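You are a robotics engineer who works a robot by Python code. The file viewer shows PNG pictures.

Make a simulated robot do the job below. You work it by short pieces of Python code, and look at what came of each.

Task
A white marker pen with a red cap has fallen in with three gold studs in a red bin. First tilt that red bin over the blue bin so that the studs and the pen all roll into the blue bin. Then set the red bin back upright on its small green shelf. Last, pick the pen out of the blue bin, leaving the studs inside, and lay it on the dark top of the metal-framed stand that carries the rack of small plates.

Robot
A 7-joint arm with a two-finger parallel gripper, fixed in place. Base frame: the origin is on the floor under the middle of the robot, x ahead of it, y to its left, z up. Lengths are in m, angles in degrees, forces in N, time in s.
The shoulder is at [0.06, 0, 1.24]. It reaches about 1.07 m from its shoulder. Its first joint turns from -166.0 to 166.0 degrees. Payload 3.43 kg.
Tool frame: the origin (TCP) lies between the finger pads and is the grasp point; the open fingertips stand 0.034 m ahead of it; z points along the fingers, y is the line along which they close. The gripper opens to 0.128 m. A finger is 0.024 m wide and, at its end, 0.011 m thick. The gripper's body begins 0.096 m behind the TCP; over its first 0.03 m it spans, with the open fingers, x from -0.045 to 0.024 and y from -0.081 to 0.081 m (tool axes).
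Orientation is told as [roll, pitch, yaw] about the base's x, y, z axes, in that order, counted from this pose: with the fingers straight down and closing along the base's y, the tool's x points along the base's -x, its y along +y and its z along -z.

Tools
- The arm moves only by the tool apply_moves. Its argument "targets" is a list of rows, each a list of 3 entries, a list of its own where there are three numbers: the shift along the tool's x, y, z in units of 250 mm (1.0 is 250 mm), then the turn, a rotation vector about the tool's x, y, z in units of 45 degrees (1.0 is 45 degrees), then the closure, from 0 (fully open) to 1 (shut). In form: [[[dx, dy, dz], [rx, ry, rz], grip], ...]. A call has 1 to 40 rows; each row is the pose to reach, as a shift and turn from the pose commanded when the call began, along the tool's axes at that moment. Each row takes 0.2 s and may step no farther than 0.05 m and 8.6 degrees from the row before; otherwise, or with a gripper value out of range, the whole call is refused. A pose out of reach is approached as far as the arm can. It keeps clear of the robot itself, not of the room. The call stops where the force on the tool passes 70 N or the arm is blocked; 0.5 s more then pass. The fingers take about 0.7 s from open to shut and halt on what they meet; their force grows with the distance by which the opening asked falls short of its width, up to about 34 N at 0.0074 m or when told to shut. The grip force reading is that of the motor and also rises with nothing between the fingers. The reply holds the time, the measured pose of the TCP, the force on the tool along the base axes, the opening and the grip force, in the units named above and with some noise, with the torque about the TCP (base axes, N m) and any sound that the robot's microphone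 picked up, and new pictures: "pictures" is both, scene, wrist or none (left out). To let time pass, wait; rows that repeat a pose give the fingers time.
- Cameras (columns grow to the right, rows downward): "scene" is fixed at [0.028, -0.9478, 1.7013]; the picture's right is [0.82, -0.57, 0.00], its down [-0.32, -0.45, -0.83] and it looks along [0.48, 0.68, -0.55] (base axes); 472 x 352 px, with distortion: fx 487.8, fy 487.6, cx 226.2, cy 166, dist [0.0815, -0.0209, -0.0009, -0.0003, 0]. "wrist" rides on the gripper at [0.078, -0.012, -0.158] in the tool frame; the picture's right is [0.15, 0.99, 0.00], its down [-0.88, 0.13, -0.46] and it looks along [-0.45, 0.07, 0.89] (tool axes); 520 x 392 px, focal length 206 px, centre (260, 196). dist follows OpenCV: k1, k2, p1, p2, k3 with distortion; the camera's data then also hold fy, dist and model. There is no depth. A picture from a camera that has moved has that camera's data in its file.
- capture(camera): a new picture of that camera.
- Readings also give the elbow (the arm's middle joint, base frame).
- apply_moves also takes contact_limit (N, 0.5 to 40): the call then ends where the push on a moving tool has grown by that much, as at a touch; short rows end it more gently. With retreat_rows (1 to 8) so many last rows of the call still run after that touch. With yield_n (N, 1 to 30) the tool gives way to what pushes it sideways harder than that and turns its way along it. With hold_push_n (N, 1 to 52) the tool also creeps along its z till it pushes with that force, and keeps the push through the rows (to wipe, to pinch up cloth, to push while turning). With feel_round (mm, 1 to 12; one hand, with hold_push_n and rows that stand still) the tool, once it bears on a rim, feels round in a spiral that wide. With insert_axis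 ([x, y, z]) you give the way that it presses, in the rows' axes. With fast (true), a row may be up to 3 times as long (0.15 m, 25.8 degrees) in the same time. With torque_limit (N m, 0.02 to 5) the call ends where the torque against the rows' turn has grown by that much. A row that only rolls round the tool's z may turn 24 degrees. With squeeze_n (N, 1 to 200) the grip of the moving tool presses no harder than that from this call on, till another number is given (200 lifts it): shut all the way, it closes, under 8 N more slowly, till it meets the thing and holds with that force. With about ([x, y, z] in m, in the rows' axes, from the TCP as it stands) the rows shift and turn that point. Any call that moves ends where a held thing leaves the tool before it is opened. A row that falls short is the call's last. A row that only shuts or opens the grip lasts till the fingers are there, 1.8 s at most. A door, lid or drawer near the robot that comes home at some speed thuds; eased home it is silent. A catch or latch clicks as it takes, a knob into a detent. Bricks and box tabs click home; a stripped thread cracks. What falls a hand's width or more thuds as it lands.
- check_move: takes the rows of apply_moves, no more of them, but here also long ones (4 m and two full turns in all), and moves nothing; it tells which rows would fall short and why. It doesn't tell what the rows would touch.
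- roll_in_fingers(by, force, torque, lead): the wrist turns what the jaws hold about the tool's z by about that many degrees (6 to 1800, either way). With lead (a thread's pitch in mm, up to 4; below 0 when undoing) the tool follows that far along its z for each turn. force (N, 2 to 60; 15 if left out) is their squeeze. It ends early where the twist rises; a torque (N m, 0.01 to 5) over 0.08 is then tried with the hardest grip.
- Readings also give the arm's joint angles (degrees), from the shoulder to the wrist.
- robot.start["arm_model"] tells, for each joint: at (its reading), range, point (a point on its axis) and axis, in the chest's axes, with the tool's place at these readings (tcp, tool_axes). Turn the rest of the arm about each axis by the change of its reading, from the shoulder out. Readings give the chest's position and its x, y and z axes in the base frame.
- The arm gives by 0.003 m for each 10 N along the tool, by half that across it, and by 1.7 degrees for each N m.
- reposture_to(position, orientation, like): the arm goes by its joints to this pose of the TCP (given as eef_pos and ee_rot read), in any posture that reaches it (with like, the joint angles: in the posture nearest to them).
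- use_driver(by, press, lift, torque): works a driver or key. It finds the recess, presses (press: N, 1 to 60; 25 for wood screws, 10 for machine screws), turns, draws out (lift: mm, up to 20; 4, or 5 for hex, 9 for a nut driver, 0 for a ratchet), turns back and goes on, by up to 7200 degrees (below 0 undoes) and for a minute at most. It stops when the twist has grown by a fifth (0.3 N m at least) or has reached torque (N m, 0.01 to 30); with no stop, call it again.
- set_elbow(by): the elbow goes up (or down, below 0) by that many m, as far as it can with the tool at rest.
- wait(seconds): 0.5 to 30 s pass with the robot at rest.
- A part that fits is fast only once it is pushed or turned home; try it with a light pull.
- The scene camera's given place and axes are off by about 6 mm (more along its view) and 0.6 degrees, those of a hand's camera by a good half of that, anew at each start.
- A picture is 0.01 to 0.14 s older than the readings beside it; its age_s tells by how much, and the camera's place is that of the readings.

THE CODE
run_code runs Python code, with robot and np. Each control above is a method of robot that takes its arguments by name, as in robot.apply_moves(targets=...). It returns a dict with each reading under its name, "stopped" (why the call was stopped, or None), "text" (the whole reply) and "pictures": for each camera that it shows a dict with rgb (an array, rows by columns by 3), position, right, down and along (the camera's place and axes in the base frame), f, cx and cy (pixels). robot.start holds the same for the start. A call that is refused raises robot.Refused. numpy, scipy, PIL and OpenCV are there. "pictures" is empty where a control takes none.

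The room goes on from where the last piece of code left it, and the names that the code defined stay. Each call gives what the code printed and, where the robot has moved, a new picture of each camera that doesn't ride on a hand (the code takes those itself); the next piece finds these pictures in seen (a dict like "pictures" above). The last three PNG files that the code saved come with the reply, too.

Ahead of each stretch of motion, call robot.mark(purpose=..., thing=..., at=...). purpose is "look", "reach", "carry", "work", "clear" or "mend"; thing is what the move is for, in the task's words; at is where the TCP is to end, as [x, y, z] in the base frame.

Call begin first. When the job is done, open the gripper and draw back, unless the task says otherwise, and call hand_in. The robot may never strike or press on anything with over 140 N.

Request:
begin()

```text
The code runs in /workdir/runs/start0.
time: 0.0
eef_pos: [0.3945, 0.3939, 1.1915]
ee_rot: [0.0, 0.0, -0.1]
wrist_force: [-0.1, -0.3, 0.8]
wrist_torque: [-0.02, 0.01, -0.02]
gripper_width: 0.1282
finger_force: 0.0
joint angles: [1.6, 103.2, -73.0, 106.9, -72.1, 101.9, -70.8]
elbow: [0.4838, 0.0291, 1.351]
chest position: [0.0593, 0.0004, 1.2401]
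chest axes: [[1.0, 0.0004, 0.0001], [-0.0004, 1.0, 0.0], [-0.0001, 0.0, 1.0]]
at 0 s; pictures: scene
```

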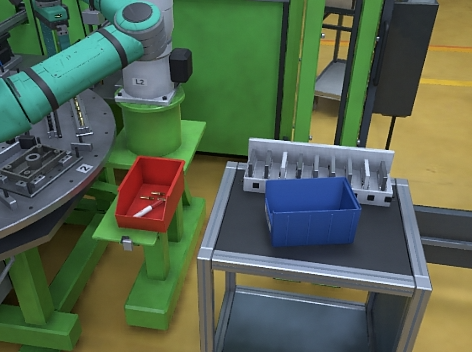

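```python
from PIL import Image
import cv2
print({k:(v if k!='pictures' else list(v)) for k,v in robot.start.items()})
s=robot.capture(camera="scene")
w=robot.capture(camera="wrist")
S=s['pictures']['scene'];W=w['pictures']['wrist']
print({k:v for k,v in S.items() if k!='rgb'})
print({k:v for k,v in W.items() if k!='rgb'})
Image.fromarray(S['rgb']).resize((472*3,352*3),Image.LANCZOS).save('s.png')
Image.fromarray(W['rgb']).resize((520*2,392*2),Image.LANCZOS).save('w.png')
```

```text
{'stopped': None, 'text': 'time: 0.0\neef_pos: [0.3945, 0.3939, 1.1915]\nee_rot: [0.0, 0.0, -0.1]\nwrist_force: [-0.1, -0.3, 0.8]\nwrist_torque: [-0.02, 0.01, -0.02]\ngripper_width: 0.1282\nfinger_force: 0.0\njoint angles: [1.6, 103.2, -73.0, 106.9, -72.1, 101.9, -70.8]\nelbow: [0.4838, 0.0291, 1.351]\nchest position: [0.0593, 0.0004, 1.2401]\nchest axes: [[1.0, 0.0004, 0.0001], [-0.0004, 1.0, 0.0], [-0.0001, 0.0, 1.0]]', 'time': 0.0, 'eef_pos': [0.3945, 0.3939, 1.1915], 'ee_rot': [0.0, 0.0, -0.1], 'wrist_force': [-0.1, -0.3, 0.8], 'wrist_torque': [-0.02, 0.01, -0.02], 'gripper_width': 0.1282, 'finger_force': 0.0, 'joint angles': [1.6, 103.2, -73.0, 106.9, -72.1, 101.9, -70.8], 'elbow': [0.4838, 0.0291, 1.351], 'chest position': [0.0593, 0.0004, 1.2401], 'chest axes': [[1.0, 0.0004, 0.0001], [-0.0004, 1.0, 0.0], [-0.0001, 0.0, 1.0]], 'pictures': ['scene', 'wrist'], 'arm_model': {'at': [1.58, 103.17, -73.0, 106.91, -72.1, 101.89, -70.83], 'range': [[-164.0, 164.0], [-84.0, 124.0], [-147.0, 147.0], [2.0, 147.0], [-164.0, 164.0], [-115.0, 115.0], [-172.0, 172.0]], 'point': [[0.0001, -0.0001, 0.1002], [0.0001, -0.0001, 0.0002], [0.127, -0.0036, 0.0299], [0.4215, 0.0271, 0.1107], [0.4191, 0.1514, 0.1483], [0.3348, 0.3936, 0.2023], [0.3348, 0.3936, 0.1323]], 'axis': [[-0.0001, 0.0, -1.0], [-0.0276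, -0.9996, 0.0], [0.9734, -0.0269, 0.2277], [-0.2258, -0.2862, 0.9312], [-0.3215, 0.9242, 0.2061], [-0.9445, -0.3286, 0.0001], [-0.0001, 0.0001, -1.0]], 'slides': [False, False, False, False, False, False, False], 'tcp': [0.3348, 0.3936, -0.0487], 'tool_axes': [[-1.0, -0.0002, 0.0001], [-0.0002, 1.0, 0.0001], [-0.0001, 0.0001, -1.0]]}}
{'position': array([ 0.028 , -0.9478,  1.7013]), 'right': array([ 0.8202, -0.572 ,  0.    ]), 'down': array([-0.3162, -0.4535, -0.8333]), 'along': array([ 0.4766,  0.6835, -0.5528]), 'f': 487.8, 'cx': 226.2, 'cy': 166.0, 'fy': 487.6, 'dist': array([ 0.0815, -0.0209, -0.0009, -0.0003,  0.    ]), 'model': 'radial', 'age_s': 0.05}
{'position': array([0.3162, 0.3821, 1.3489]), 'right': array([-1.478e-01,  9.890e-01,  3.000e-04]), 'down': array([0.8805, 0.1314, 0.4554]), 'along': array([ 0.4504,  0.0676, -0.8903]), 'f': 205.6, 'cx': 260.0, 'cy': 196.0, 'age_s': 0.035}
at 0 s; pictures: s.png, w.png
```

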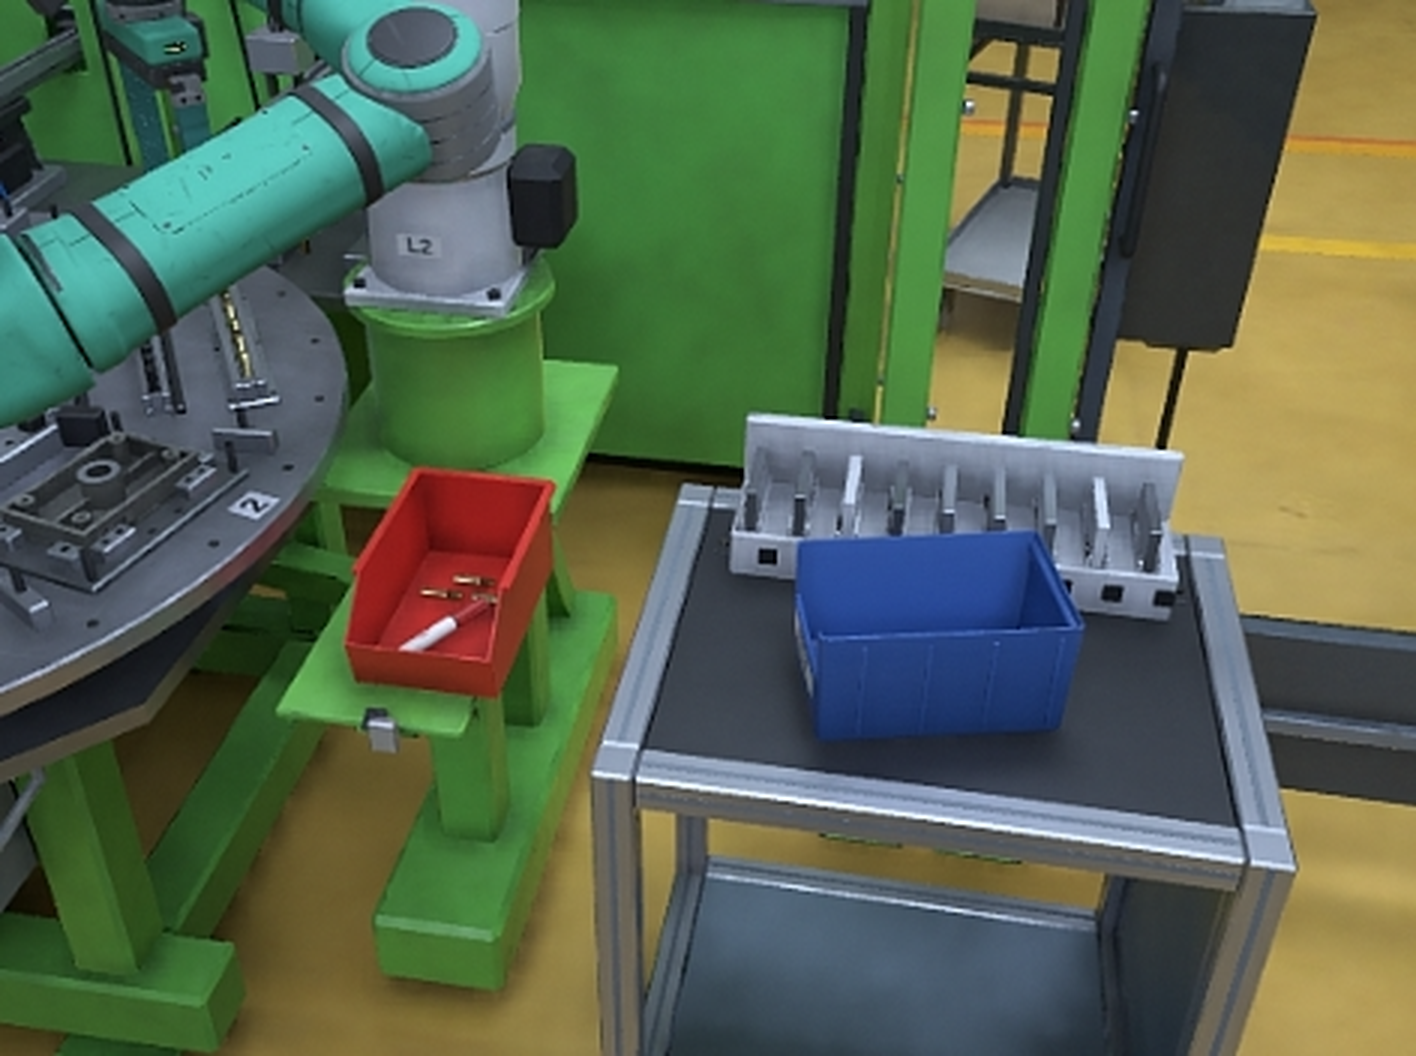

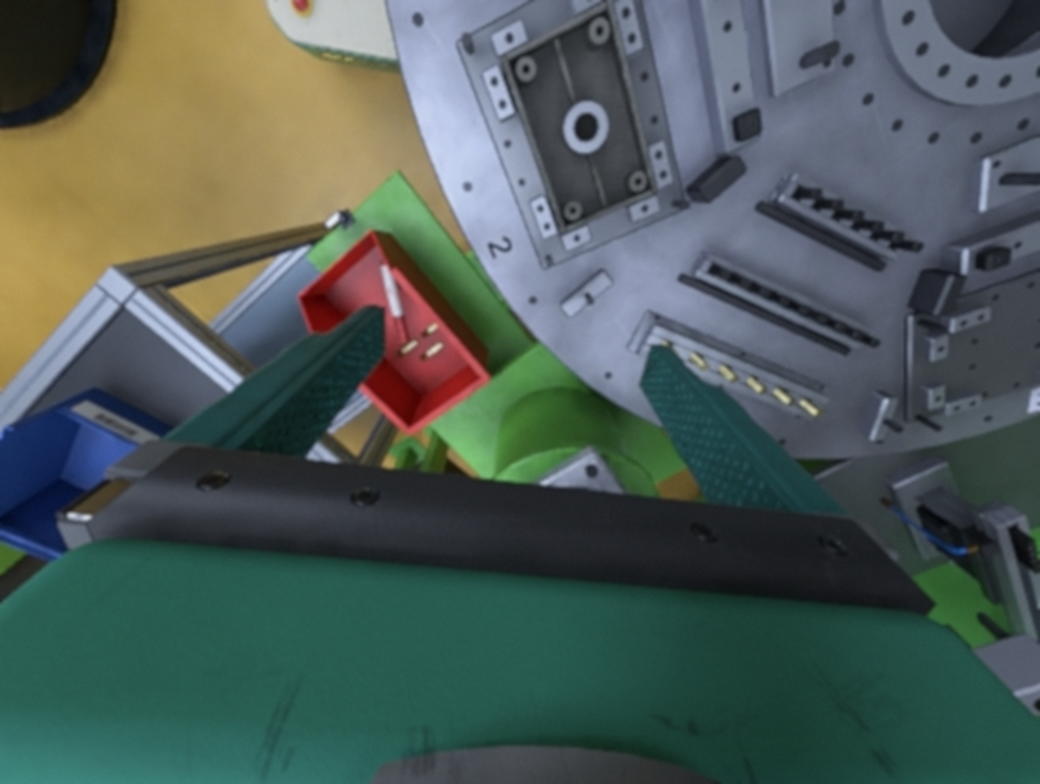

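```python
from PIL import ImageDraw
def zoom(P,box,k,name,grid=10,pts=None):
    x0,y0,x1,y1=box
    rgb=P['rgb'] if isinstance(P,dict) else P
    im=Image.fromarray(rgb).crop(box).resize(((x1-x0)*k,(y1-y0)*k),Image.BICUBIC)
    d=ImageDraw.Draw(im)
    if grid:
        for x in range((x0//grid+1)*grid,x1,grid):
            X=(x-x0+.5)*k; d.line([X,0,X,8],fill='yellow'); d.text((X+2,8),str(x),fill='yellow')
            for y in range((y0//grid+1)*grid,y1,grid):
                Y=(y-y0+.5)*k; d.point([X,Y],fill='yellow'); d.point([X+1,Y],fill='black')
        for y in range((y0//grid+1)*grid,y1,grid):
            Y=(y-y0+.5)*k; d.line([0,Y,8,Y],fill='yellow'); d.text((10,Y-5),str(y),fill='yellow')
    if pts is not None:
        for u,v in pts:
            X=(u-x0+.5)*k;Y=(v-y0+.5)*k
            d.ellipse([X-3,Y-3,X+3,Y+3],outline='cyan')
    im.save(name)
def avg(cam,n=8):
    Ps=[robot.capture(camera=cam)['pictures'][cam] for i in range(n)]
    P=dict(Ps[0]); P['rgb']=np.mean([p['rgb'].astype(float) for p in Ps],0).round().astype(np.uint8)
    for k in ['position','right','down','along']: P[k]=np.mean([p[k] for p in Ps],0)
    return P
S0=avg('scene');W0=avg('wrist')
zoom(S0,(85,140,205,260),9,'a.png')
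zoom(W0,(135,75,285,225),7,'b.png')
zoom(S0,(190,125,440,305),5,'c.png')
```

```text
at 0 s; pictures: a.png, b.png, c.png
```

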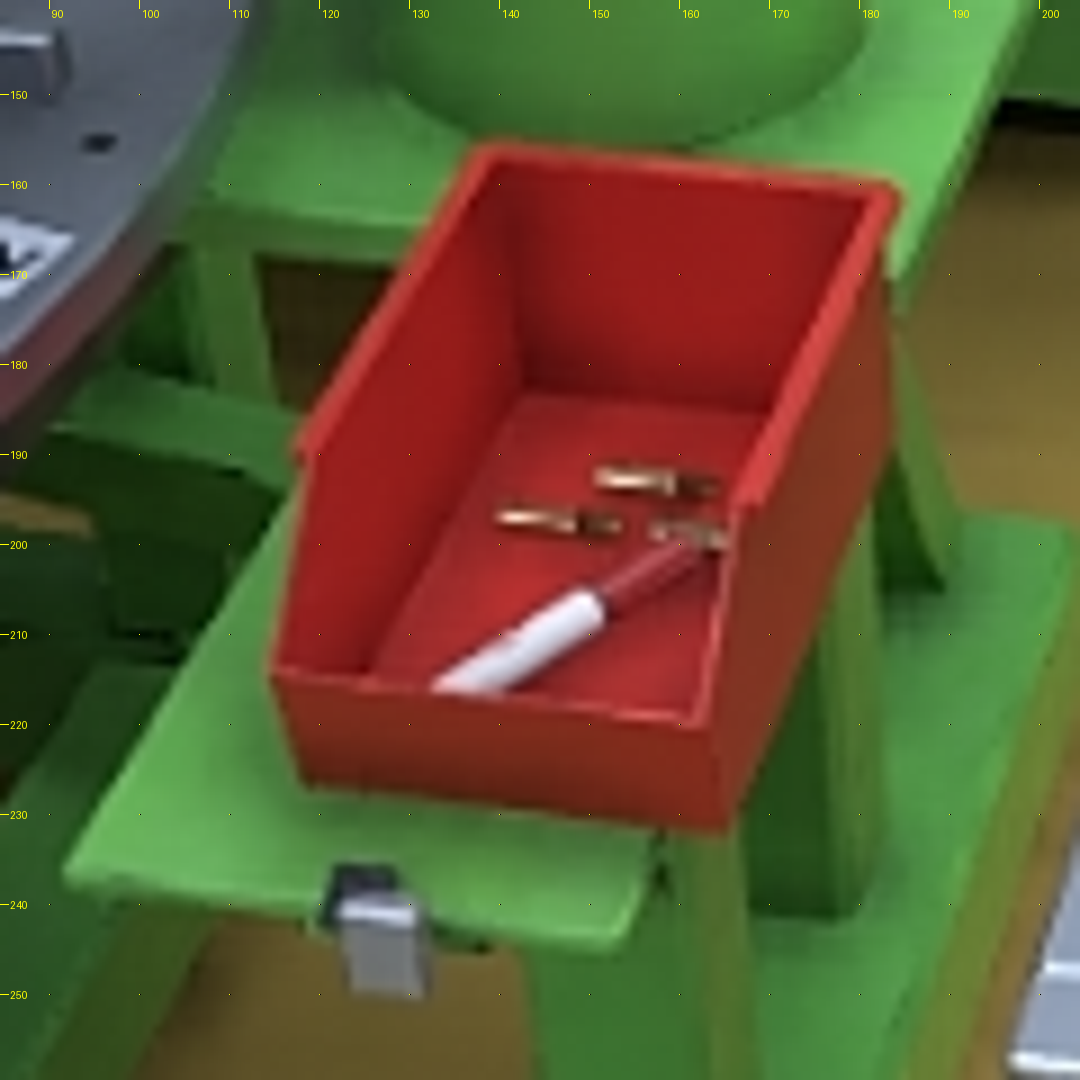

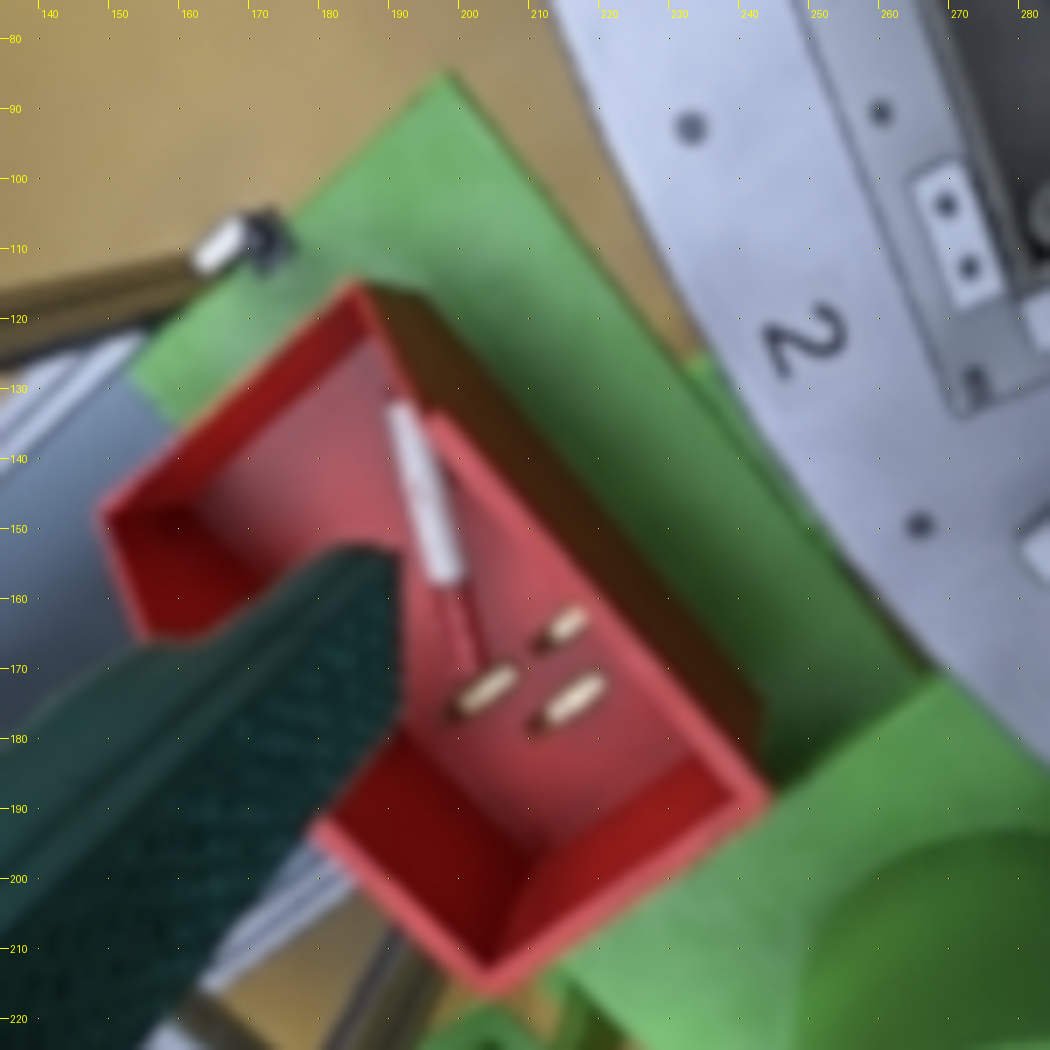

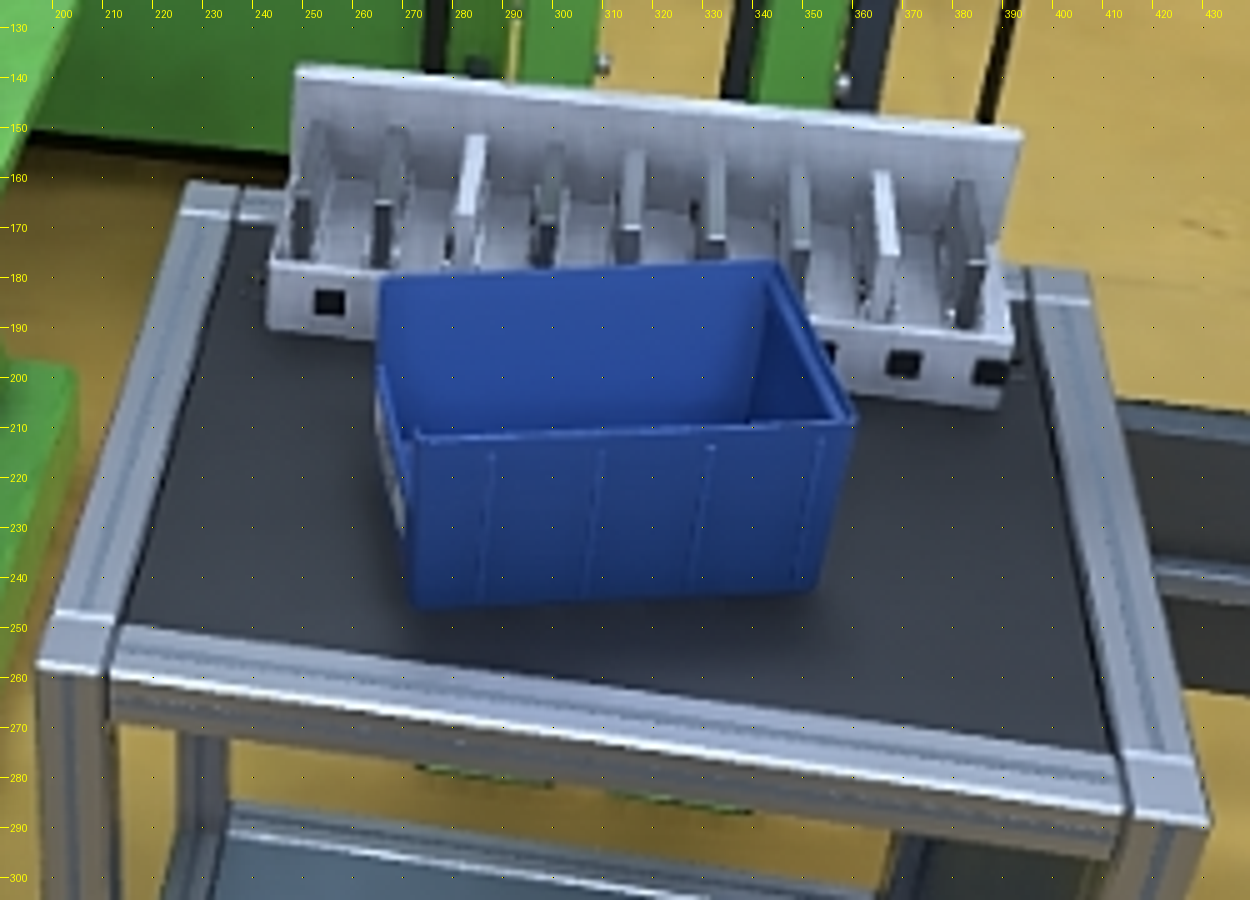

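```python
def ray(P,uv):
    u,v=uv
    fy=P.get('fy',P['f'])
    if 'dist' in P:
        K=np.array([[P['f'],0,P['cx']],[0,fy,P['cy']],[0,0,1.]])
        x,y=cv2.undistortPoints(np.array([[[u,v]]],float),K,np.array(P['dist']))[0,0]
    else: x,y=(u-P['cx'])/P['f'],(v-P['cy'])/fy
    d=x*P['right']+y*P['down']+P['along']
    return np.array(P['position']),d/np.linalg.norm(d)
def proj(P,X):
    X=np.atleast_2d(X)-P['position']
    c=np.stack([X@P['right'],X@P['down'],X@P['along']],1)
    fy=P.get('fy',P['f'])
    K=np.array([[P['f'],0,P['cx']],[0,fy,P['cy']],[0,0,1.]])
    return cv2.projectPoints(c,np.zeros(3),np.zeros(3),K,np.array(P.get('dist',np.zeros(5))))[0][:,0]
def tri(*obs):
    A=np.zeros((3,3));b=np.zeros(3);rs=[ray(P,uv) for P,uv in obs]
    for o,d in rs:
        M=np.eye(3)-np.outer(d,d);A+=M;b+=M@o
    X=np.linalg.solve(A,b)
    return X,[round(float(np.linalg.norm(np.cross(X-o,d))),4) for o,d in rs]
def onz(P,uv,z):
    o,d=ray(P,uv);return o+d*(z-o[2])/d[2]
np.set_printoptions(precision=4,suppress=True)
pairs={'back L top':((137,155.3),(245,188.5)),'back R top':((184.7,159.7),(204,217)),
'front L top':((114.7,213.8),(185,114.5)),'front R top':((162.7,220),(148.3,148)),
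'front L bot':((118.3,226.8),(195.5,117)),'rim L end':((117.3,188.5),(197.5,133)),
'shelf L':((91.5,236),(198.3,84.5)),'shelf R':((153,243.7),(152.5,128)),
'stud1':((144,197),(215.5,163.5)),'stud2':((155,193),(216.7,174.3)),'pen mid':((150.3,207),(198.3,157.7))}
for k,(a,b) in pairs.items(): print(k,*tri((S0,a),(W0,b)))
zoom(W0,(0,115,170,295),6,'b.png')
```

```text
back L top [0.5767 0.376  0.812 ] [0.0059, 0.0059]
back R top [0.6952 0.2607 0.81  ] [0.0068, 0.0068]
front L top [0.4065 0.1916 0.7618] [0.0052, 0.0052]
front R top [0.5129 0.0848 0.7592] [0.0042, 0.0042]
front L bot [0.4165 0.2024 0.6988] [0.0037, 0.0037]
rim L end [0.4408 0.2382 0.8126] [0.0071, 0.0071]
shelf L [0.3311 0.2095 0.6997] [0.0052, 0.0052]
shelf R [0.4684 0.0726 0.6977] [0.0042, 0.0042]
stud1 [0.5437 0.2719 0.7169] [0.002, 0.002]
stud2 [0.5846 0.2764 0.7116] [0.0042, 0.0042]
pen mid [0.5358 0.216  0.7133] [0.0039, 0.0039]
at 0 s; pictures: b.png
```

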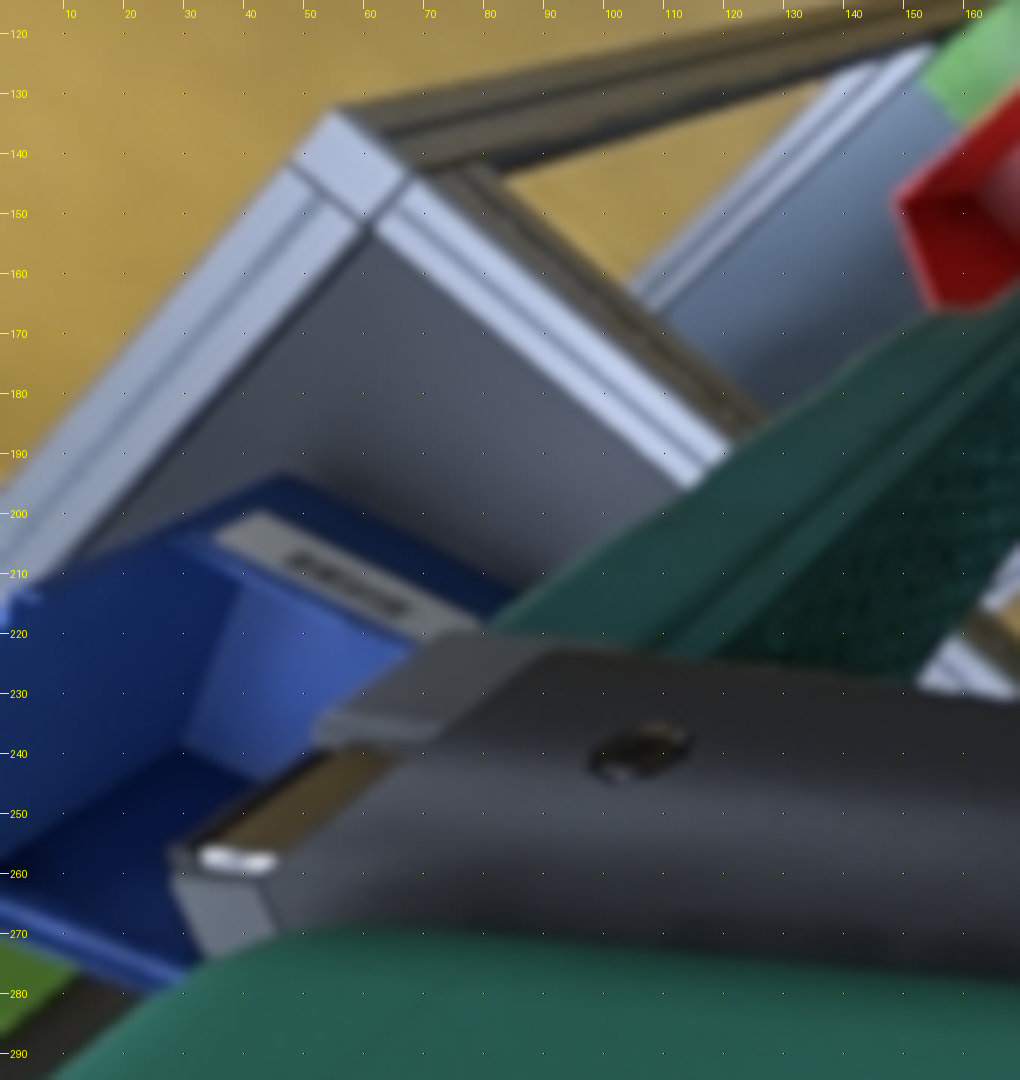

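```python
print(tri((S0,(196.7,257.3)),(W0,(55,132.3))))
print(tri((S0,(212.5,248.5)),(W0,(60.3,152))))
print(tri((S0,(272,246)),(W0,(46.5,193))))
for z in [0.78,0.8,0.82]:
  print(z)
  for k,uv in {'FL':(196.7,257.3),'FR':(431.5,289.5),'BL':(227,160.8),'BR':(407,178.7),'blue bl':(272,246),'blue br':(353,242.5),'rack L':(243.3,190),'rack R':(389,206)}.items(): print(k,onz(S0,uv,z))
zoom(S0,(250,165,375,260),10,'c.png')
```

```text
(array([ 0.4955, -0.1367,  0.7929]), [0.004, 0.004])
(array([ 0.5468, -0.1353,  0.7956]), [0.0033, 0.0033])
(array([ 0.6862, -0.2161,  0.7923]), [0.0028, 0.0028])
0.78
FL [ 0.5067 -0.1242  0.78  ]
FR [ 0.9211 -0.5434  0.78  ]
BL [0.8433 0.2165 0.78  ]
BR [ 1.262  -0.2069  0.78  ]
blue bl [ 0.6986 -0.205   0.78  ]
blue br [ 0.8904 -0.3202  0.78  ]
rack L [0.7879 0.0469 0.78  ]
rack R [ 1.1001 -0.2689  0.78  ]
0.8
FL [ 0.4963 -0.1421  0.8   ]
FR [ 0.9018 -0.5522  0.8   ]
BL [0.8256 0.1913 0.8   ]
BR [ 1.2352 -0.223   0.8   ]
blue bl [ 0.6841 -0.2211  0.8   ]
blue br [ 0.8717 -0.3338  0.8   ]
rack L [0.7714 0.0253 0.8   ]
rack R [ 1.0768 -0.2837  0.8   ]
0.82
FL [ 0.4859 -0.16    0.82  ]
FR [ 0.8824 -0.561   0.82  ]
BL [0.8079 0.166  0.82  ]
BR [ 1.2084 -0.2391  0.82  ]
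blue bl [ 0.6695 -0.2372  0.82  ]
blue br [ 0.853  -0.3474  0.82  ]
rack L [0.7549 0.0037 0.82  ]
rack R [ 1.0535 -0.2984  0.82  ]
at 0 s; pictures: c.png
```

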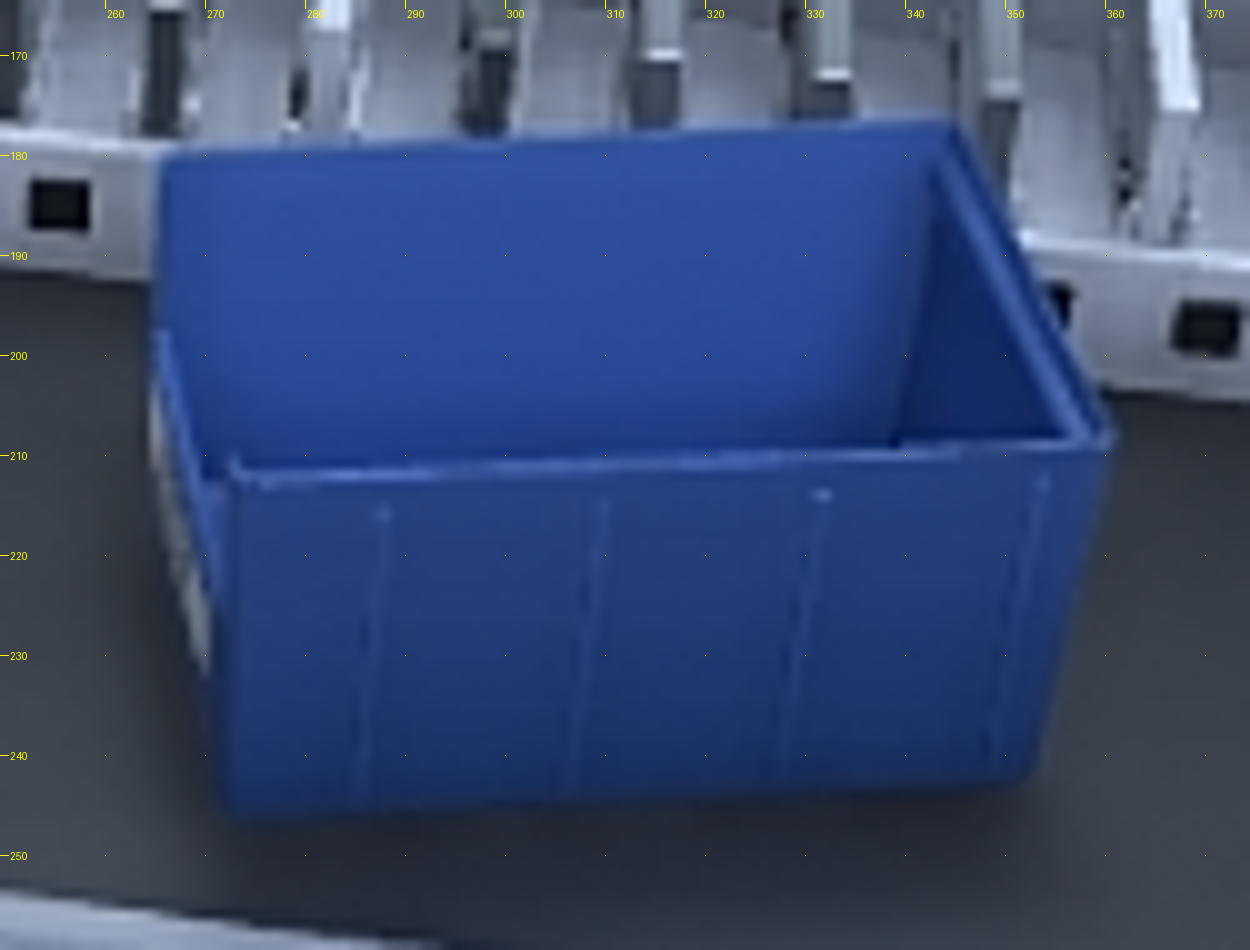

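```python
print(onz(S0,(271.7,246.3),.794),onz(S0,(353,242.5),.794))
for z in [0.9,0.91,0.92,0.93]:
  print(z,[onz(S0,uv,z)[:2] for uv in [(272.5,212.3),(361,209),(344.7,176.3),(265.5,180.3)]])
for z in [0.86,0.87,.88]: print('blue lip',onz(S0,(265.3,197.5),z))
for z in [0.88,0.9,0.92]: print('rack top',onz(S0,(249,137.5),z),onz(S0,(394,150.5),z))
print('2 label',tri((S0,(84.5,168)),(W0,(250,123.5))))
print('hole',tri((S0,(95.5,155.3)),(W0,(266,149.5))))
print('ring',tri((S0,(32.7,157)),(W0,(292.5,63.5))))
print('bolt',tri((S0,(119.3,95)),(W0,(295.5,235))))
print('pedestal shelf', onz(S0,(206,122),.72), onz(S0,(108,162),.72))
```

```text
[ 0.687  -0.2167  0.794 ] [ 0.8773 -0.3297  0.794 ]
0.9 [array([ 0.693 , -0.2043]), array([ 0.8911, -0.3248]), array([ 0.9669, -0.1953]), array([ 0.7684, -0.0814])]
0.91 [array([ 0.6847, -0.2136]), array([ 0.8803, -0.3326]), array([ 0.9552, -0.2047]), array([ 0.7592, -0.0922])]
0.92 [array([ 0.6764, -0.2229]), array([ 0.8695, -0.3403]), array([ 0.9434, -0.2141]), array([ 0.7499, -0.103 ])]
0.93 [array([ 0.6681, -0.2321]), array([ 0.8587, -0.3481]), array([ 0.9317, -0.2235]), array([ 0.7407, -0.1138])]
blue lip [ 0.7518 -0.104   0.86  ]
blue lip [ 0.7432 -0.114   0.87  ]
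blue lip [ 0.7346 -0.1241  0.88  ]
rack top [0.897  0.1654 0.88  ] [ 1.2228 -0.1638  0.88  ]
rack top [0.8758 0.1382 0.9   ] [ 1.1937 -0.1829  0.9   ]
rack top [0.8547 0.1111 0.92  ] [ 1.1646 -0.202   0.92  ]
2 label (array([0.3933, 0.368 , 0.8367]), [0.0055, 0.0055])
hole (array([0.4492, 0.4155, 0.8386]), [0.006, 0.006])
ring (array([0.2664, 0.4347, 0.8909]), [0.0046, 0.0046])
bolt (array([0.5945, 0.5038, 0.9801]), [0.0054, 0.0054])
pedestal shelf [0.9959 0.5889 0.72  ] [0.5337 0.535  0.72  ]
at 0 s; pictures: none, as the robot has not moved
```

```python
import time
from scipy.spatial.transform import Rotation as Rot, Slerp
print('plate',onz(S0,(115,97),.975),onz(S0,(169,104),.975))
print('table edge',[onz(W0,uv,.838)[:2] for uv in [(213,75),(236,125),(252,150),(270,171),(285,186)]])
print('elbow px',proj(S0,[0.4838,0.0291,1.351]))
R0=np.diag([-1.,1,-1])
def Rof(r): return Rot.from_euler('xyz',r['ee_rot'],degrees=True).as_matrix()@R0
def rpy(R): return Rot.from_matrix(R@R0.T).as_euler('xyz',degrees=True)
cmd=[np.array(robot.start['eef_pos']),Rof(robot.start)]
def rows_of(poses,base=None):
    p0,Rb=base or cmd
    return [[(Rb.T@(p-p0)/.25).tolist(),(Rot.from_matrix(Rb.T@R).as_rotvec(degrees=True)/45).tolist(),float(g)] for p,R,g in poses]
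def rv(ax,deg): 
    ax=np.array(ax,float);return Rot.from_rotvec(ax/np.linalg.norm(ax)*np.radians(deg)).as_matrix()
Z=np.array([0,0,1.])
# red bin frame: x = front->back, y = left, z up; origin under the lip's middle at the bottom level
Rb0=rv(Z,46);pb0=np.array([.46,.138,.70])
bl=np.array([np.cos(np.radians(-30.6)),np.sin(np.radians(-30.6)),0]);bw=np.cross(Z,bl);bc=np.array([.82,-.211,.91])
def grasp(side,a,al=.16,h=.087):
    z=np.array([-np.sin(np.radians(a)),0,-np.cos(np.radians(a))]);y=np.array([0,1.,0])
    return np.array([al,side*.075,h]),np.stack([np.cross(y,z),y,z],1)
def pourpose(th,phi,lipw):
    R=rv(bl,th)@rv(Z,59.4-phi)
    return lipw-R@np.array([0,0,.06]),R
for side,a,phi in [(1,15,0),(1,15,20),(1,0,20),(-1,10,0)]:
    gp,gR=grasp(side,a)
    P=[(pb0+Rb0@gp+Z*.12,Rb0@gR,.6),(pb0+Rb0@gp,Rb0@gR,.6),(pb0+Rb0@gp+Z*.25,Rb0@gR,1)]
    for th in [45,77,95,110,125]:
        p,R=pourpose(th,phi,bc+bw*.04+Z*(.015+.075*np.sin(np.radians(phi))+(.05 if th<50 else 0)))
        P.append((p+R@gp,R@gR,1))
    print(side,a,phi,[round(float(np.linalg.norm(p-.251*R[:,2]-[.06,0,1.24])),3) for p,R,g in P])
    print(robot.check_move(targets=rows_of(P))['text'])
```

```text
plate [0.5869 0.5141 0.975 ] [0.7115 0.3644 0.975 ]
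table edge [array([0.3012, 0.2781]), array([0.396 , 0.3366]), array([0.4496, 0.382 ]), array([0.4978, 0.436 ]), array([0.5344, 0.4837])]
elbow px [[141.8026  31.2993]]
1 15 0 [0.62, 0.648, 0.615, 0.724, 0.688, 0.697, 0.719, 0.751]
would fall short: row 4, 5, 6, 7, 8 (row 4: joint 7 at its end (1 is at the shoulder); short by 0.228 m and 23.0 degrees; another posture of the arm reaches the last pose)
1 15 20 [0.62, 0.648, 0.615, 0.808, 0.769, 0.773, 0.789, 0.815]
would fall short: row 4, 5, 6, 7, 8 (row 4: joint 7 at its end (1 is at the shoulder); short by 0.238 m and 20.0 degrees; another posture of the arm reaches the last pose)
1 0 20 [0.556, 0.586, 0.552, 0.77, 0.748, 0.76, 0.781, 0.81]
would fall short: row 4, 5, 6, 7, 8 (row 4: joint 7 at its end (1 is at the shoulder); short by 0.218 m and 19.0 degrees; another posture of the arm reaches the last pose)
-1 10 0 [0.645, 0.671, 0.641, 0.862, 0.839, 0.849, 0.868, 0.896]
would fall short: row 4, 5, 6, 7, 8 (row 4: joint 7 at its end (1 is at the shoulder); short by 0.36 m and 37.0 degrees; no clear posture reaches the last pose from here)
at 0 s; pictures: scene
```

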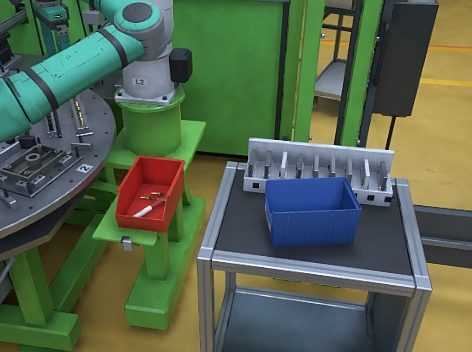

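```python
AM=robot.start['arm_model'];q0=np.array(AM['at']);rng=np.array(AM['range']);CH=np.array([.06,0,1.24])
AP=np.array(AM['point']);AA=np.array(AM['axis']);AA/=np.linalg.norm(AA,axis=1)[:,None]
def rod(a,t):
    K=np.array([[0,-a[2],a[1]],[a[2],0,-a[0]],[-a[1],a[0],0]]);return np.eye(3)+np.sin(t)*K+(1-np.cos(t))*K@K
def fk(q):
    R=np.eye(3);t=np.zeros(3);pts=[];axs=[]
    for i in range(7):
        pts.append(R@AP[i]+t+CH);axs.append(R@AA[i])
        Ri=rod(AA[i],np.radians(q[i]-q0[i]));t=t+R@(AP[i]-Ri@AP[i]);R=R@Ri
    return R@np.array(AM['tcp'])+t+CH,R@np.array(AM['tool_axes']).T,np.array(pts),np.array(axs)
def ik(q,p,R,n=60):
    q=np.array(q,float)
    for i in range(n):
        pp,RR,pts,axs=fk(q)
        e=np.r_[p-pp,.3*Rot.from_matrix(R@RR.T).as_rotvec()]
        if np.linalg.norm(e)<2e-4:break
        J=np.r_[np.cross(axs,pp-pts).T,.3*axs.T]
        dq=J.T@np.linalg.solve(J@J.T+1e-4*np.eye(6),e)
        dq*=min(1,.3/np.abs(dq).max())
        q=np.clip(q+np.degrees(dq),rng[:,0],rng[:,1])
    return q,np.linalg.norm(e)
def track(q,P):
    p0,Rr,_,_=fk(q)
    for p,R,*g in P:
        w=Rot.from_matrix(R@Rr.T).as_rotvec()
        for s in np.linspace(0,1,11)[1:]:
            q,e=ik(q,p0+(p-p0)*s,Rot.from_rotvec(w*s).as_matrix()@Rr)
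        print('   ',q.round(0),round(e,3),fk(q)[2][3].round(2),fk(q)[2][5].round(2));p0,Rr=p,R
    return q
FL=np.diag([-1.,-1,1])
for side,a,phi,flip in [(1,15,0,0),(1,15,0,1),(1,0,0,1),(1,0,15,1)]:
    gp,gR=grasp(side,a)
    if flip:gR=gR@FL
    P=[(pb0+Rb0@gp+Z*.12,Rb0@gR,.6),(pb0+Rb0@gp,Rb0@gR,.6),(pb0+Rb0@gp+Z*.25,Rb0@gR,1)]
    for th in [45,77,95,110,125]:
        p,R=pourpose(th,phi,bc+bw*.04+Z*(.015+.075*np.sin(np.radians(phi))+(.05 if th<50 else 0)))
        P.append((p+R@gp,R@gR,1))
    print(side,a,phi,flip)
    print(robot.check_move(targets=rows_of(P))['text'])
    track(q0,P)
```

```text
1 15 0 0
would fall short: row 4, 5, 6, 7, 8 (row 4: joint 7 at its end (1 is at the shoulder); short by 0.228 m and 23.0 degrees; another posture of the arm reaches the last pose)
    [   9.   81.  -93.   94.  -90.  100. -140.] 0.0 [ 0.49 -0.03  1.17] [0.56 0.35 1.15]
    [   8.   73. -100.   88.  -98.   92. -144.] 0.0 [ 0.48 -0.02  1.11] [0.56 0.35 1.03]
    [   9.   89.  -84.   95.  -80.  107. -138.] 0.0 [ 0.5  -0.03  1.24] [0.56 0.35 1.28]
    [  42.   82.  -64.   69.  -90.   87. -172.] 0.226 [ 0.41 -0.26  1.2 ] [ 0.76 -0.17  1.32]
    [  50.   57.  -39.   78.  -90.   85. -172.] 0.301 [ 0.33 -0.27  1.03] [ 0.67 -0.32  1.2 ]
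    [  42.   46.  -13.   76.  -90.   92. -172.] 0.353 [ 0.32 -0.22  0.96] [ 0.63 -0.39  1.13]
    [  30.   42.   13.   70.  -90.  100. -172.] 0.395 [ 0.33 -0.17  0.94] [ 0.61 -0.42  1.04]
    [  22.   43.   36.   60.  -90.  108. -172.] 0.436 [ 0.35 -0.14  0.95] [ 0.6  -0.44  0.96]
1 15 0 1
every row is in reach
    [   7.   92. -105.   94.  -79.   87.   38.] 0.0 [ 0.5  -0.02  1.25] [0.56 0.35 1.15]
    [   5.   84. -112.   88.  -86.   80.   37.] 0.0 [0.49 0.   1.18] [0.56 0.35 1.03]
    [  9. 101. -97.  95. -70.  94.  39.] 0.0 [ 0.49 -0.03  1.32] [0.56 0.35 1.28]
    [ 45.  91. -78.  69. -76.  77. -36.] 0.0 [ 0.4  -0.28  1.25] [ 0.76 -0.17  1.32]
    [ 61.  70. -67.  78. -67.  66. -53.] 0.0 [ 0.29 -0.35  1.11] [ 0.67 -0.32  1.2 ]
    [ 65.  59. -60.  76. -58.  68. -67.] 0.0 [ 0.26 -0.33  1.04] [ 0.63 -0.39  1.13]
    [ 65.  51. -53.  70. -49.  72. -78.] 0.0 [ 0.24 -0.31  0.99] [ 0.61 -0.42  1.04]
    [ 61.  46. -47.  60. -39.  80. -89.] 0.0 [ 0.25 -0.28  0.96] [ 0.6  -0.44  0.95]
1 0 0 1
every row is in reach
    [  15.   89. -101.  107.  -94.   80.   46.] 0.0 [ 0.49 -0.07  1.23] [0.52 0.31 1.16]
    [  13.   81. -109.  101. -103.   73.   45.] 0.0 [ 0.48 -0.06  1.16] [0.52 0.31 1.04]
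    [ 16.  98. -91. 107. -82.  87.  45.] 0.0 [ 0.48 -0.08  1.3 ] [0.52 0.31 1.29]
    [ 50.  81. -71.  73. -76.  70. -40.] 0.0 [ 0.37 -0.3   1.19] [ 0.73 -0.21  1.28]
    [ 60.  60. -59.  77. -63.  65. -62.] 0.0 [ 0.28 -0.32  1.04] [ 0.66 -0.34  1.14]
    [ 61.  51. -51.  72. -52.  70. -75.] 0.0 [ 0.26 -0.29  0.99] [ 0.63 -0.39  1.06]
    [ 58.  45. -44.  64. -42.  76. -85.] 0.0 [ 0.26 -0.27  0.95] [ 0.61 -0.41  0.98]
    [ 53.  43. -38.  53. -30.  86. -95.] 0.0 [ 0.27 -0.24  0.94] [ 0.61 -0.41  0.9 ]
1 0 15 1
every row is in reach
    [  15.   89. -101.  107.  -94.   80.   46.] 0.0 [ 0.49 -0.07  1.23] [0.52 0.31 1.16]
    [  13.   81. -109.  101. -103.   73.   45.] 0.0 [ 0.48 -0.06  1.16] [0.52 0.31 1.04]
    [ 16.  98. -91. 107. -82.  87.  45.] 0.0 [ 0.48 -0.08  1.3 ] [0.52 0.31 1.29]
    [ 43.  85. -68.  59. -74.  74. -31.] 0.0 [ 0.4  -0.27  1.22] [ 0.78 -0.22  1.31]
    [ 54.  66. -55.  66. -61.  69. -50.] 0.0 [ 0.32 -0.31  1.08] [ 0.7  -0.36  1.18]
    [ 55.  57. -46.  62. -50.  73. -61.] 0.0 [ 0.3  -0.29  1.03] [ 0.66 -0.41  1.09]
    [ 53.  52. -39.  54. -41.  79. -71.] 0.0 [ 0.3  -0.27  1.  ] [ 0.65 -0.44  1.01]
    [ 48.  51. -32.  40. -30.  90. -80.] 0.0 [ 0.32 -0.25  0.99] [ 0.65 -0.44  0.93]
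at 0 s; pictures: scene
```

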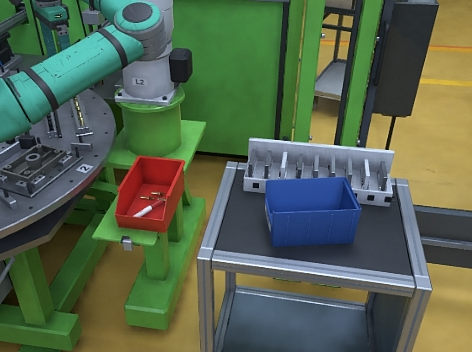

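```python
from scipy.interpolate import CubicSpline, PchipInterpolator
cmd=[np.array(AM['tcp'])+CH,R0.copy()];grip=0.
def ease(s): return s*s*(3-2*s)
def line(p,R,g=None,vs=.035,va=7.5,nmin=2):
    p0,Ra=cmd;g=grip if g is None else g
    w=Rot.from_matrix(R@Ra.T).as_rotvec()
    n=int(max(nmin,np.ceil(1.5*max(np.linalg.norm(p-p0)/vs,np.degrees(np.linalg.norm(w))/va))))
    return [(p0+(p-p0)*s,Rot.from_rotvec(w*s).as_matrix()@Ra,grip+(g-grip)*s) for s in ease(np.arange(1,n+1)/n)]
def show(r):
    print({k:r.get(k) for k in ['stopped','time','eef_pos','ee_rot','wrist_force','wrist_torque','gripper_width','finger_force','joint angles','elbow']})
    for l in r['text'].split('\n'):
        if l.split(':')[0] not in ['time','eef_pos','ee_rot','wrist_force','wrist_torque','gripper_width','finger_force','joint angles','elbow','chest position','chest axes']: print('  >',l)
def go(P,**kw):
    global cmd,grip,last
    r=robot.apply_moves(targets=rows_of(P),**kw);last=r
    if r['stopped']: cmd=[np.array(r['eef_pos']),Rof(r)]
    else: cmd=[P[-1][0].copy(),P[-1][1].copy()]
    grip=P[-1][2];show(r);print('  cmd',cmd[0],rpy(cmd[1]));return r
gp,gR=grasp(1,10,al=.145);gR=gR@FL
Rg=Rb0@gR;pg=pb0+Rb0@gp
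pre=pg-Rg[:,2]*.12
print(pg,pre)
P=line(pre,Rg,.5);print(len(P),robot.check_move(targets=rows_of(P))['text'])
robot.mark(purpose="reach",thing="red bin",at=pg.tolist())
go(P)
W1=avg('wrist');S1=avg('scene')
zoom(W1,(0,0,520,392),3,'w.png',grid=20)
zoom(S1,(0,0,472,352),3,'s.png',grid=20)
```

```text
[0.5068 0.2944 0.787 ] [0.5213 0.3094 0.9052]
27 every row is in reach
{'stopped': None, 'time': 5.8, 'eef_pos': [0.5207, 0.3079, 0.9055], 'ee_rot': [-0.3, -10.0, -133.8], 'wrist_force': [-0.2, -0.4, 0.1], 'wrist_torque': [0.03, 0.02, -0.01], 'gripper_width': 0.0633, 'finger_force': 0.0, 'joint angles': [9.6, 91.3, -103.1, 97.3, -83.6, 84.3, 40.3], 'elbow': [0.4949, -0.0315, 1.2393]}
  > joints allow a turn about the tool's z of: [130.0, -210.0]
  cmd [0.5213 0.3094 0.9052] [   0.  -10. -134.]
at 6 s; pictures: scene, w.png, s.png
```

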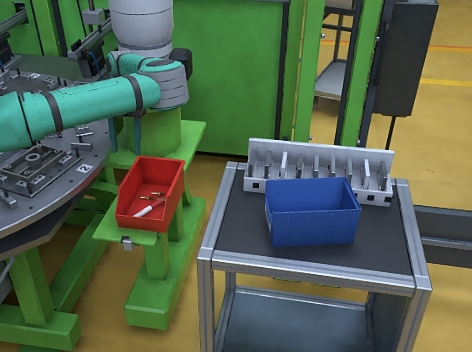

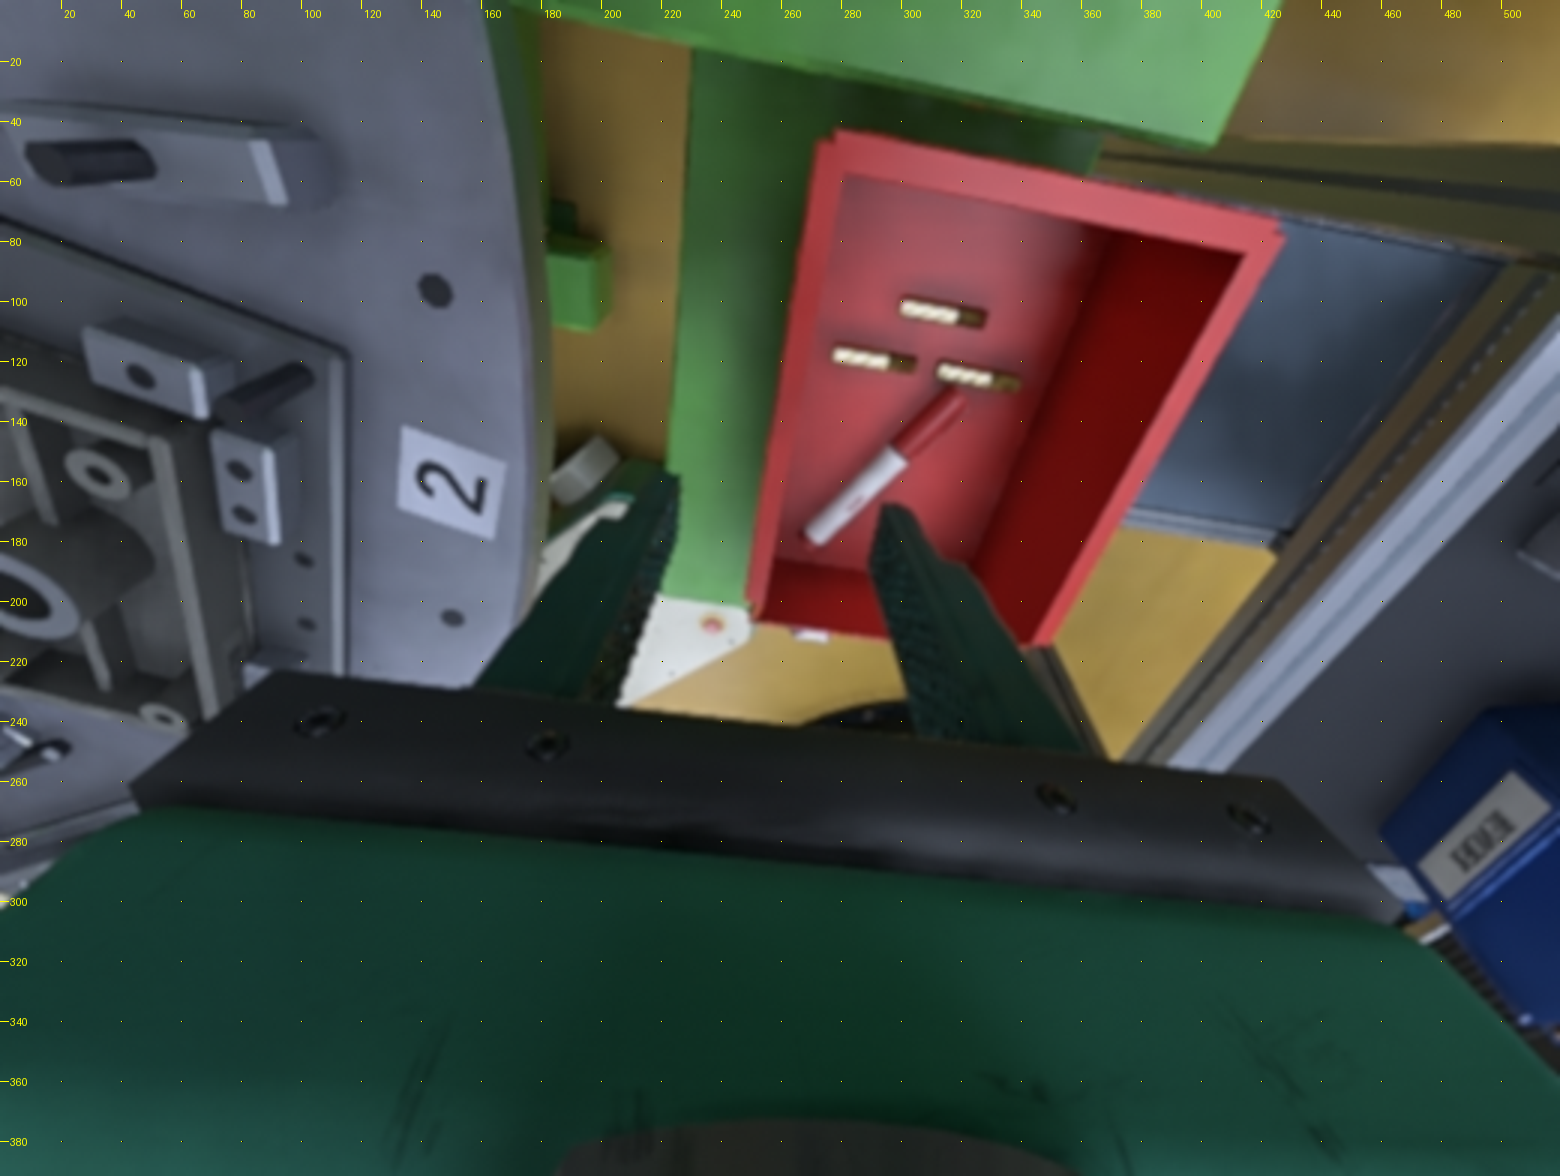

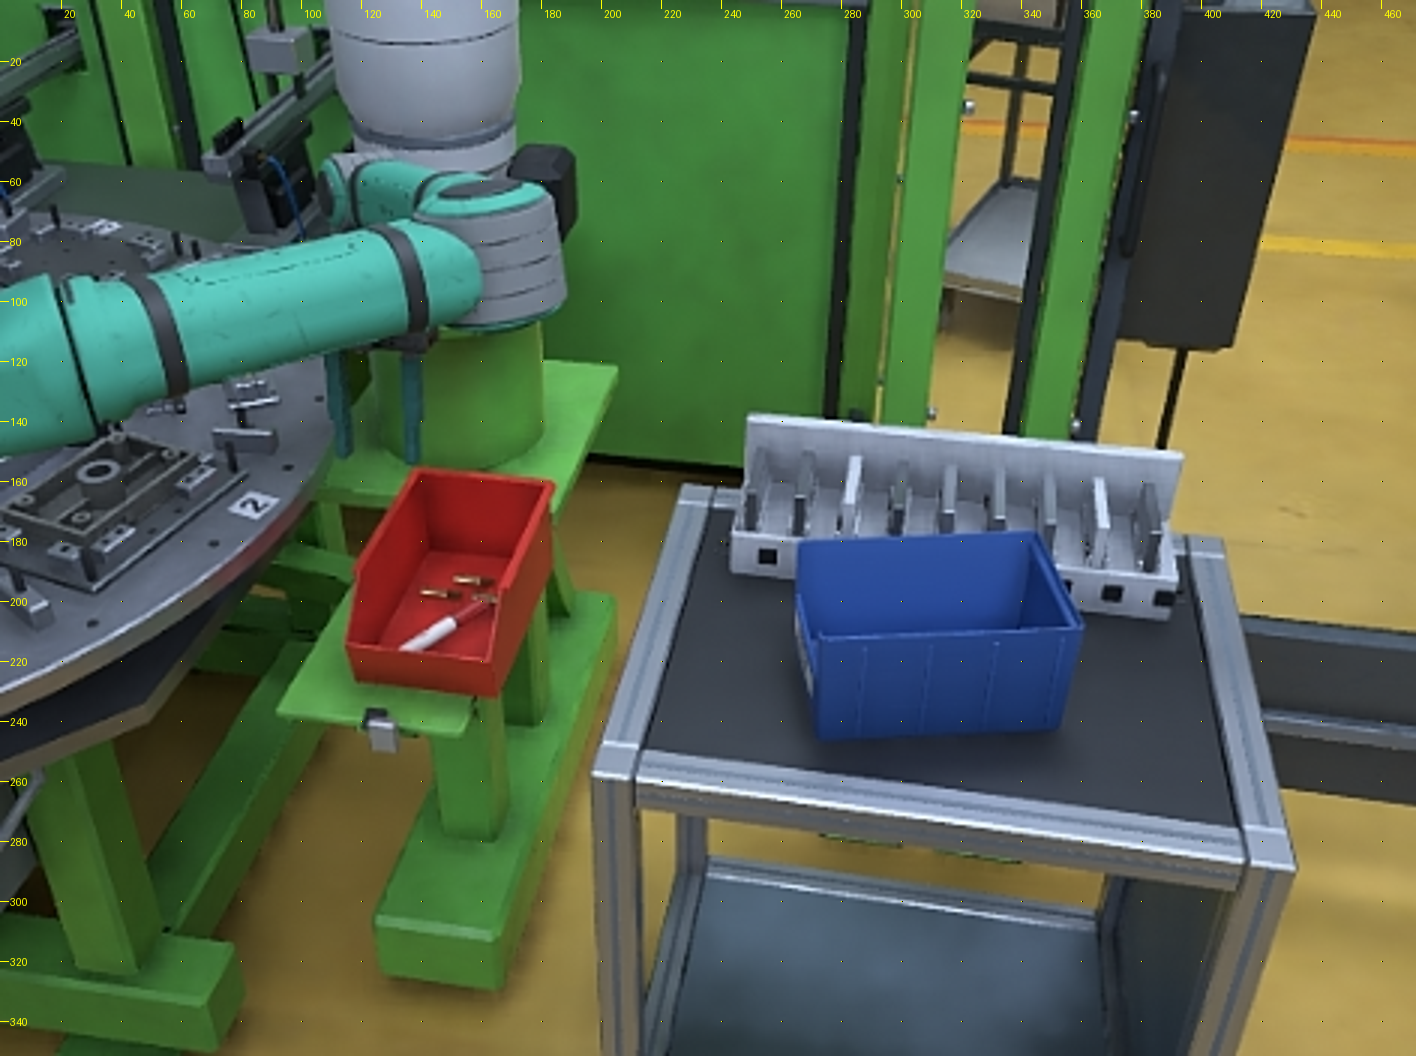

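```python
zoom(W1,(235,30,440,230),6,'a.png')
zoom(W1,(400,100,520,360),5,'b.png')
zoom(S1,(90,100,170,170),12,'c.png')
T1=(np.array(last['eef_pos']),Rof(last))
print(proj(S1,[T1[0]+T1[1]@np.array([0,s*(.0317+.005),.034]) for s in (1,-1)]))
print(proj(W1,[T1[0]+T1[1]@np.array([x,s*(.0317),.034]) for s in (1,-1) for x in (.012,0,-.012)]))
```

```text
[[137.6925 157.2079]
 [115.1915 155.1431]]
[[294.4976 171.9517]
 [291.8754 182.9791]
 [289.3854 193.4507]
 [230.4917 162.9618]
 [229.5038 174.4618]
 [228.5666 185.3701]]
at 6 s; pictures: a.png, b.png, c.png
```

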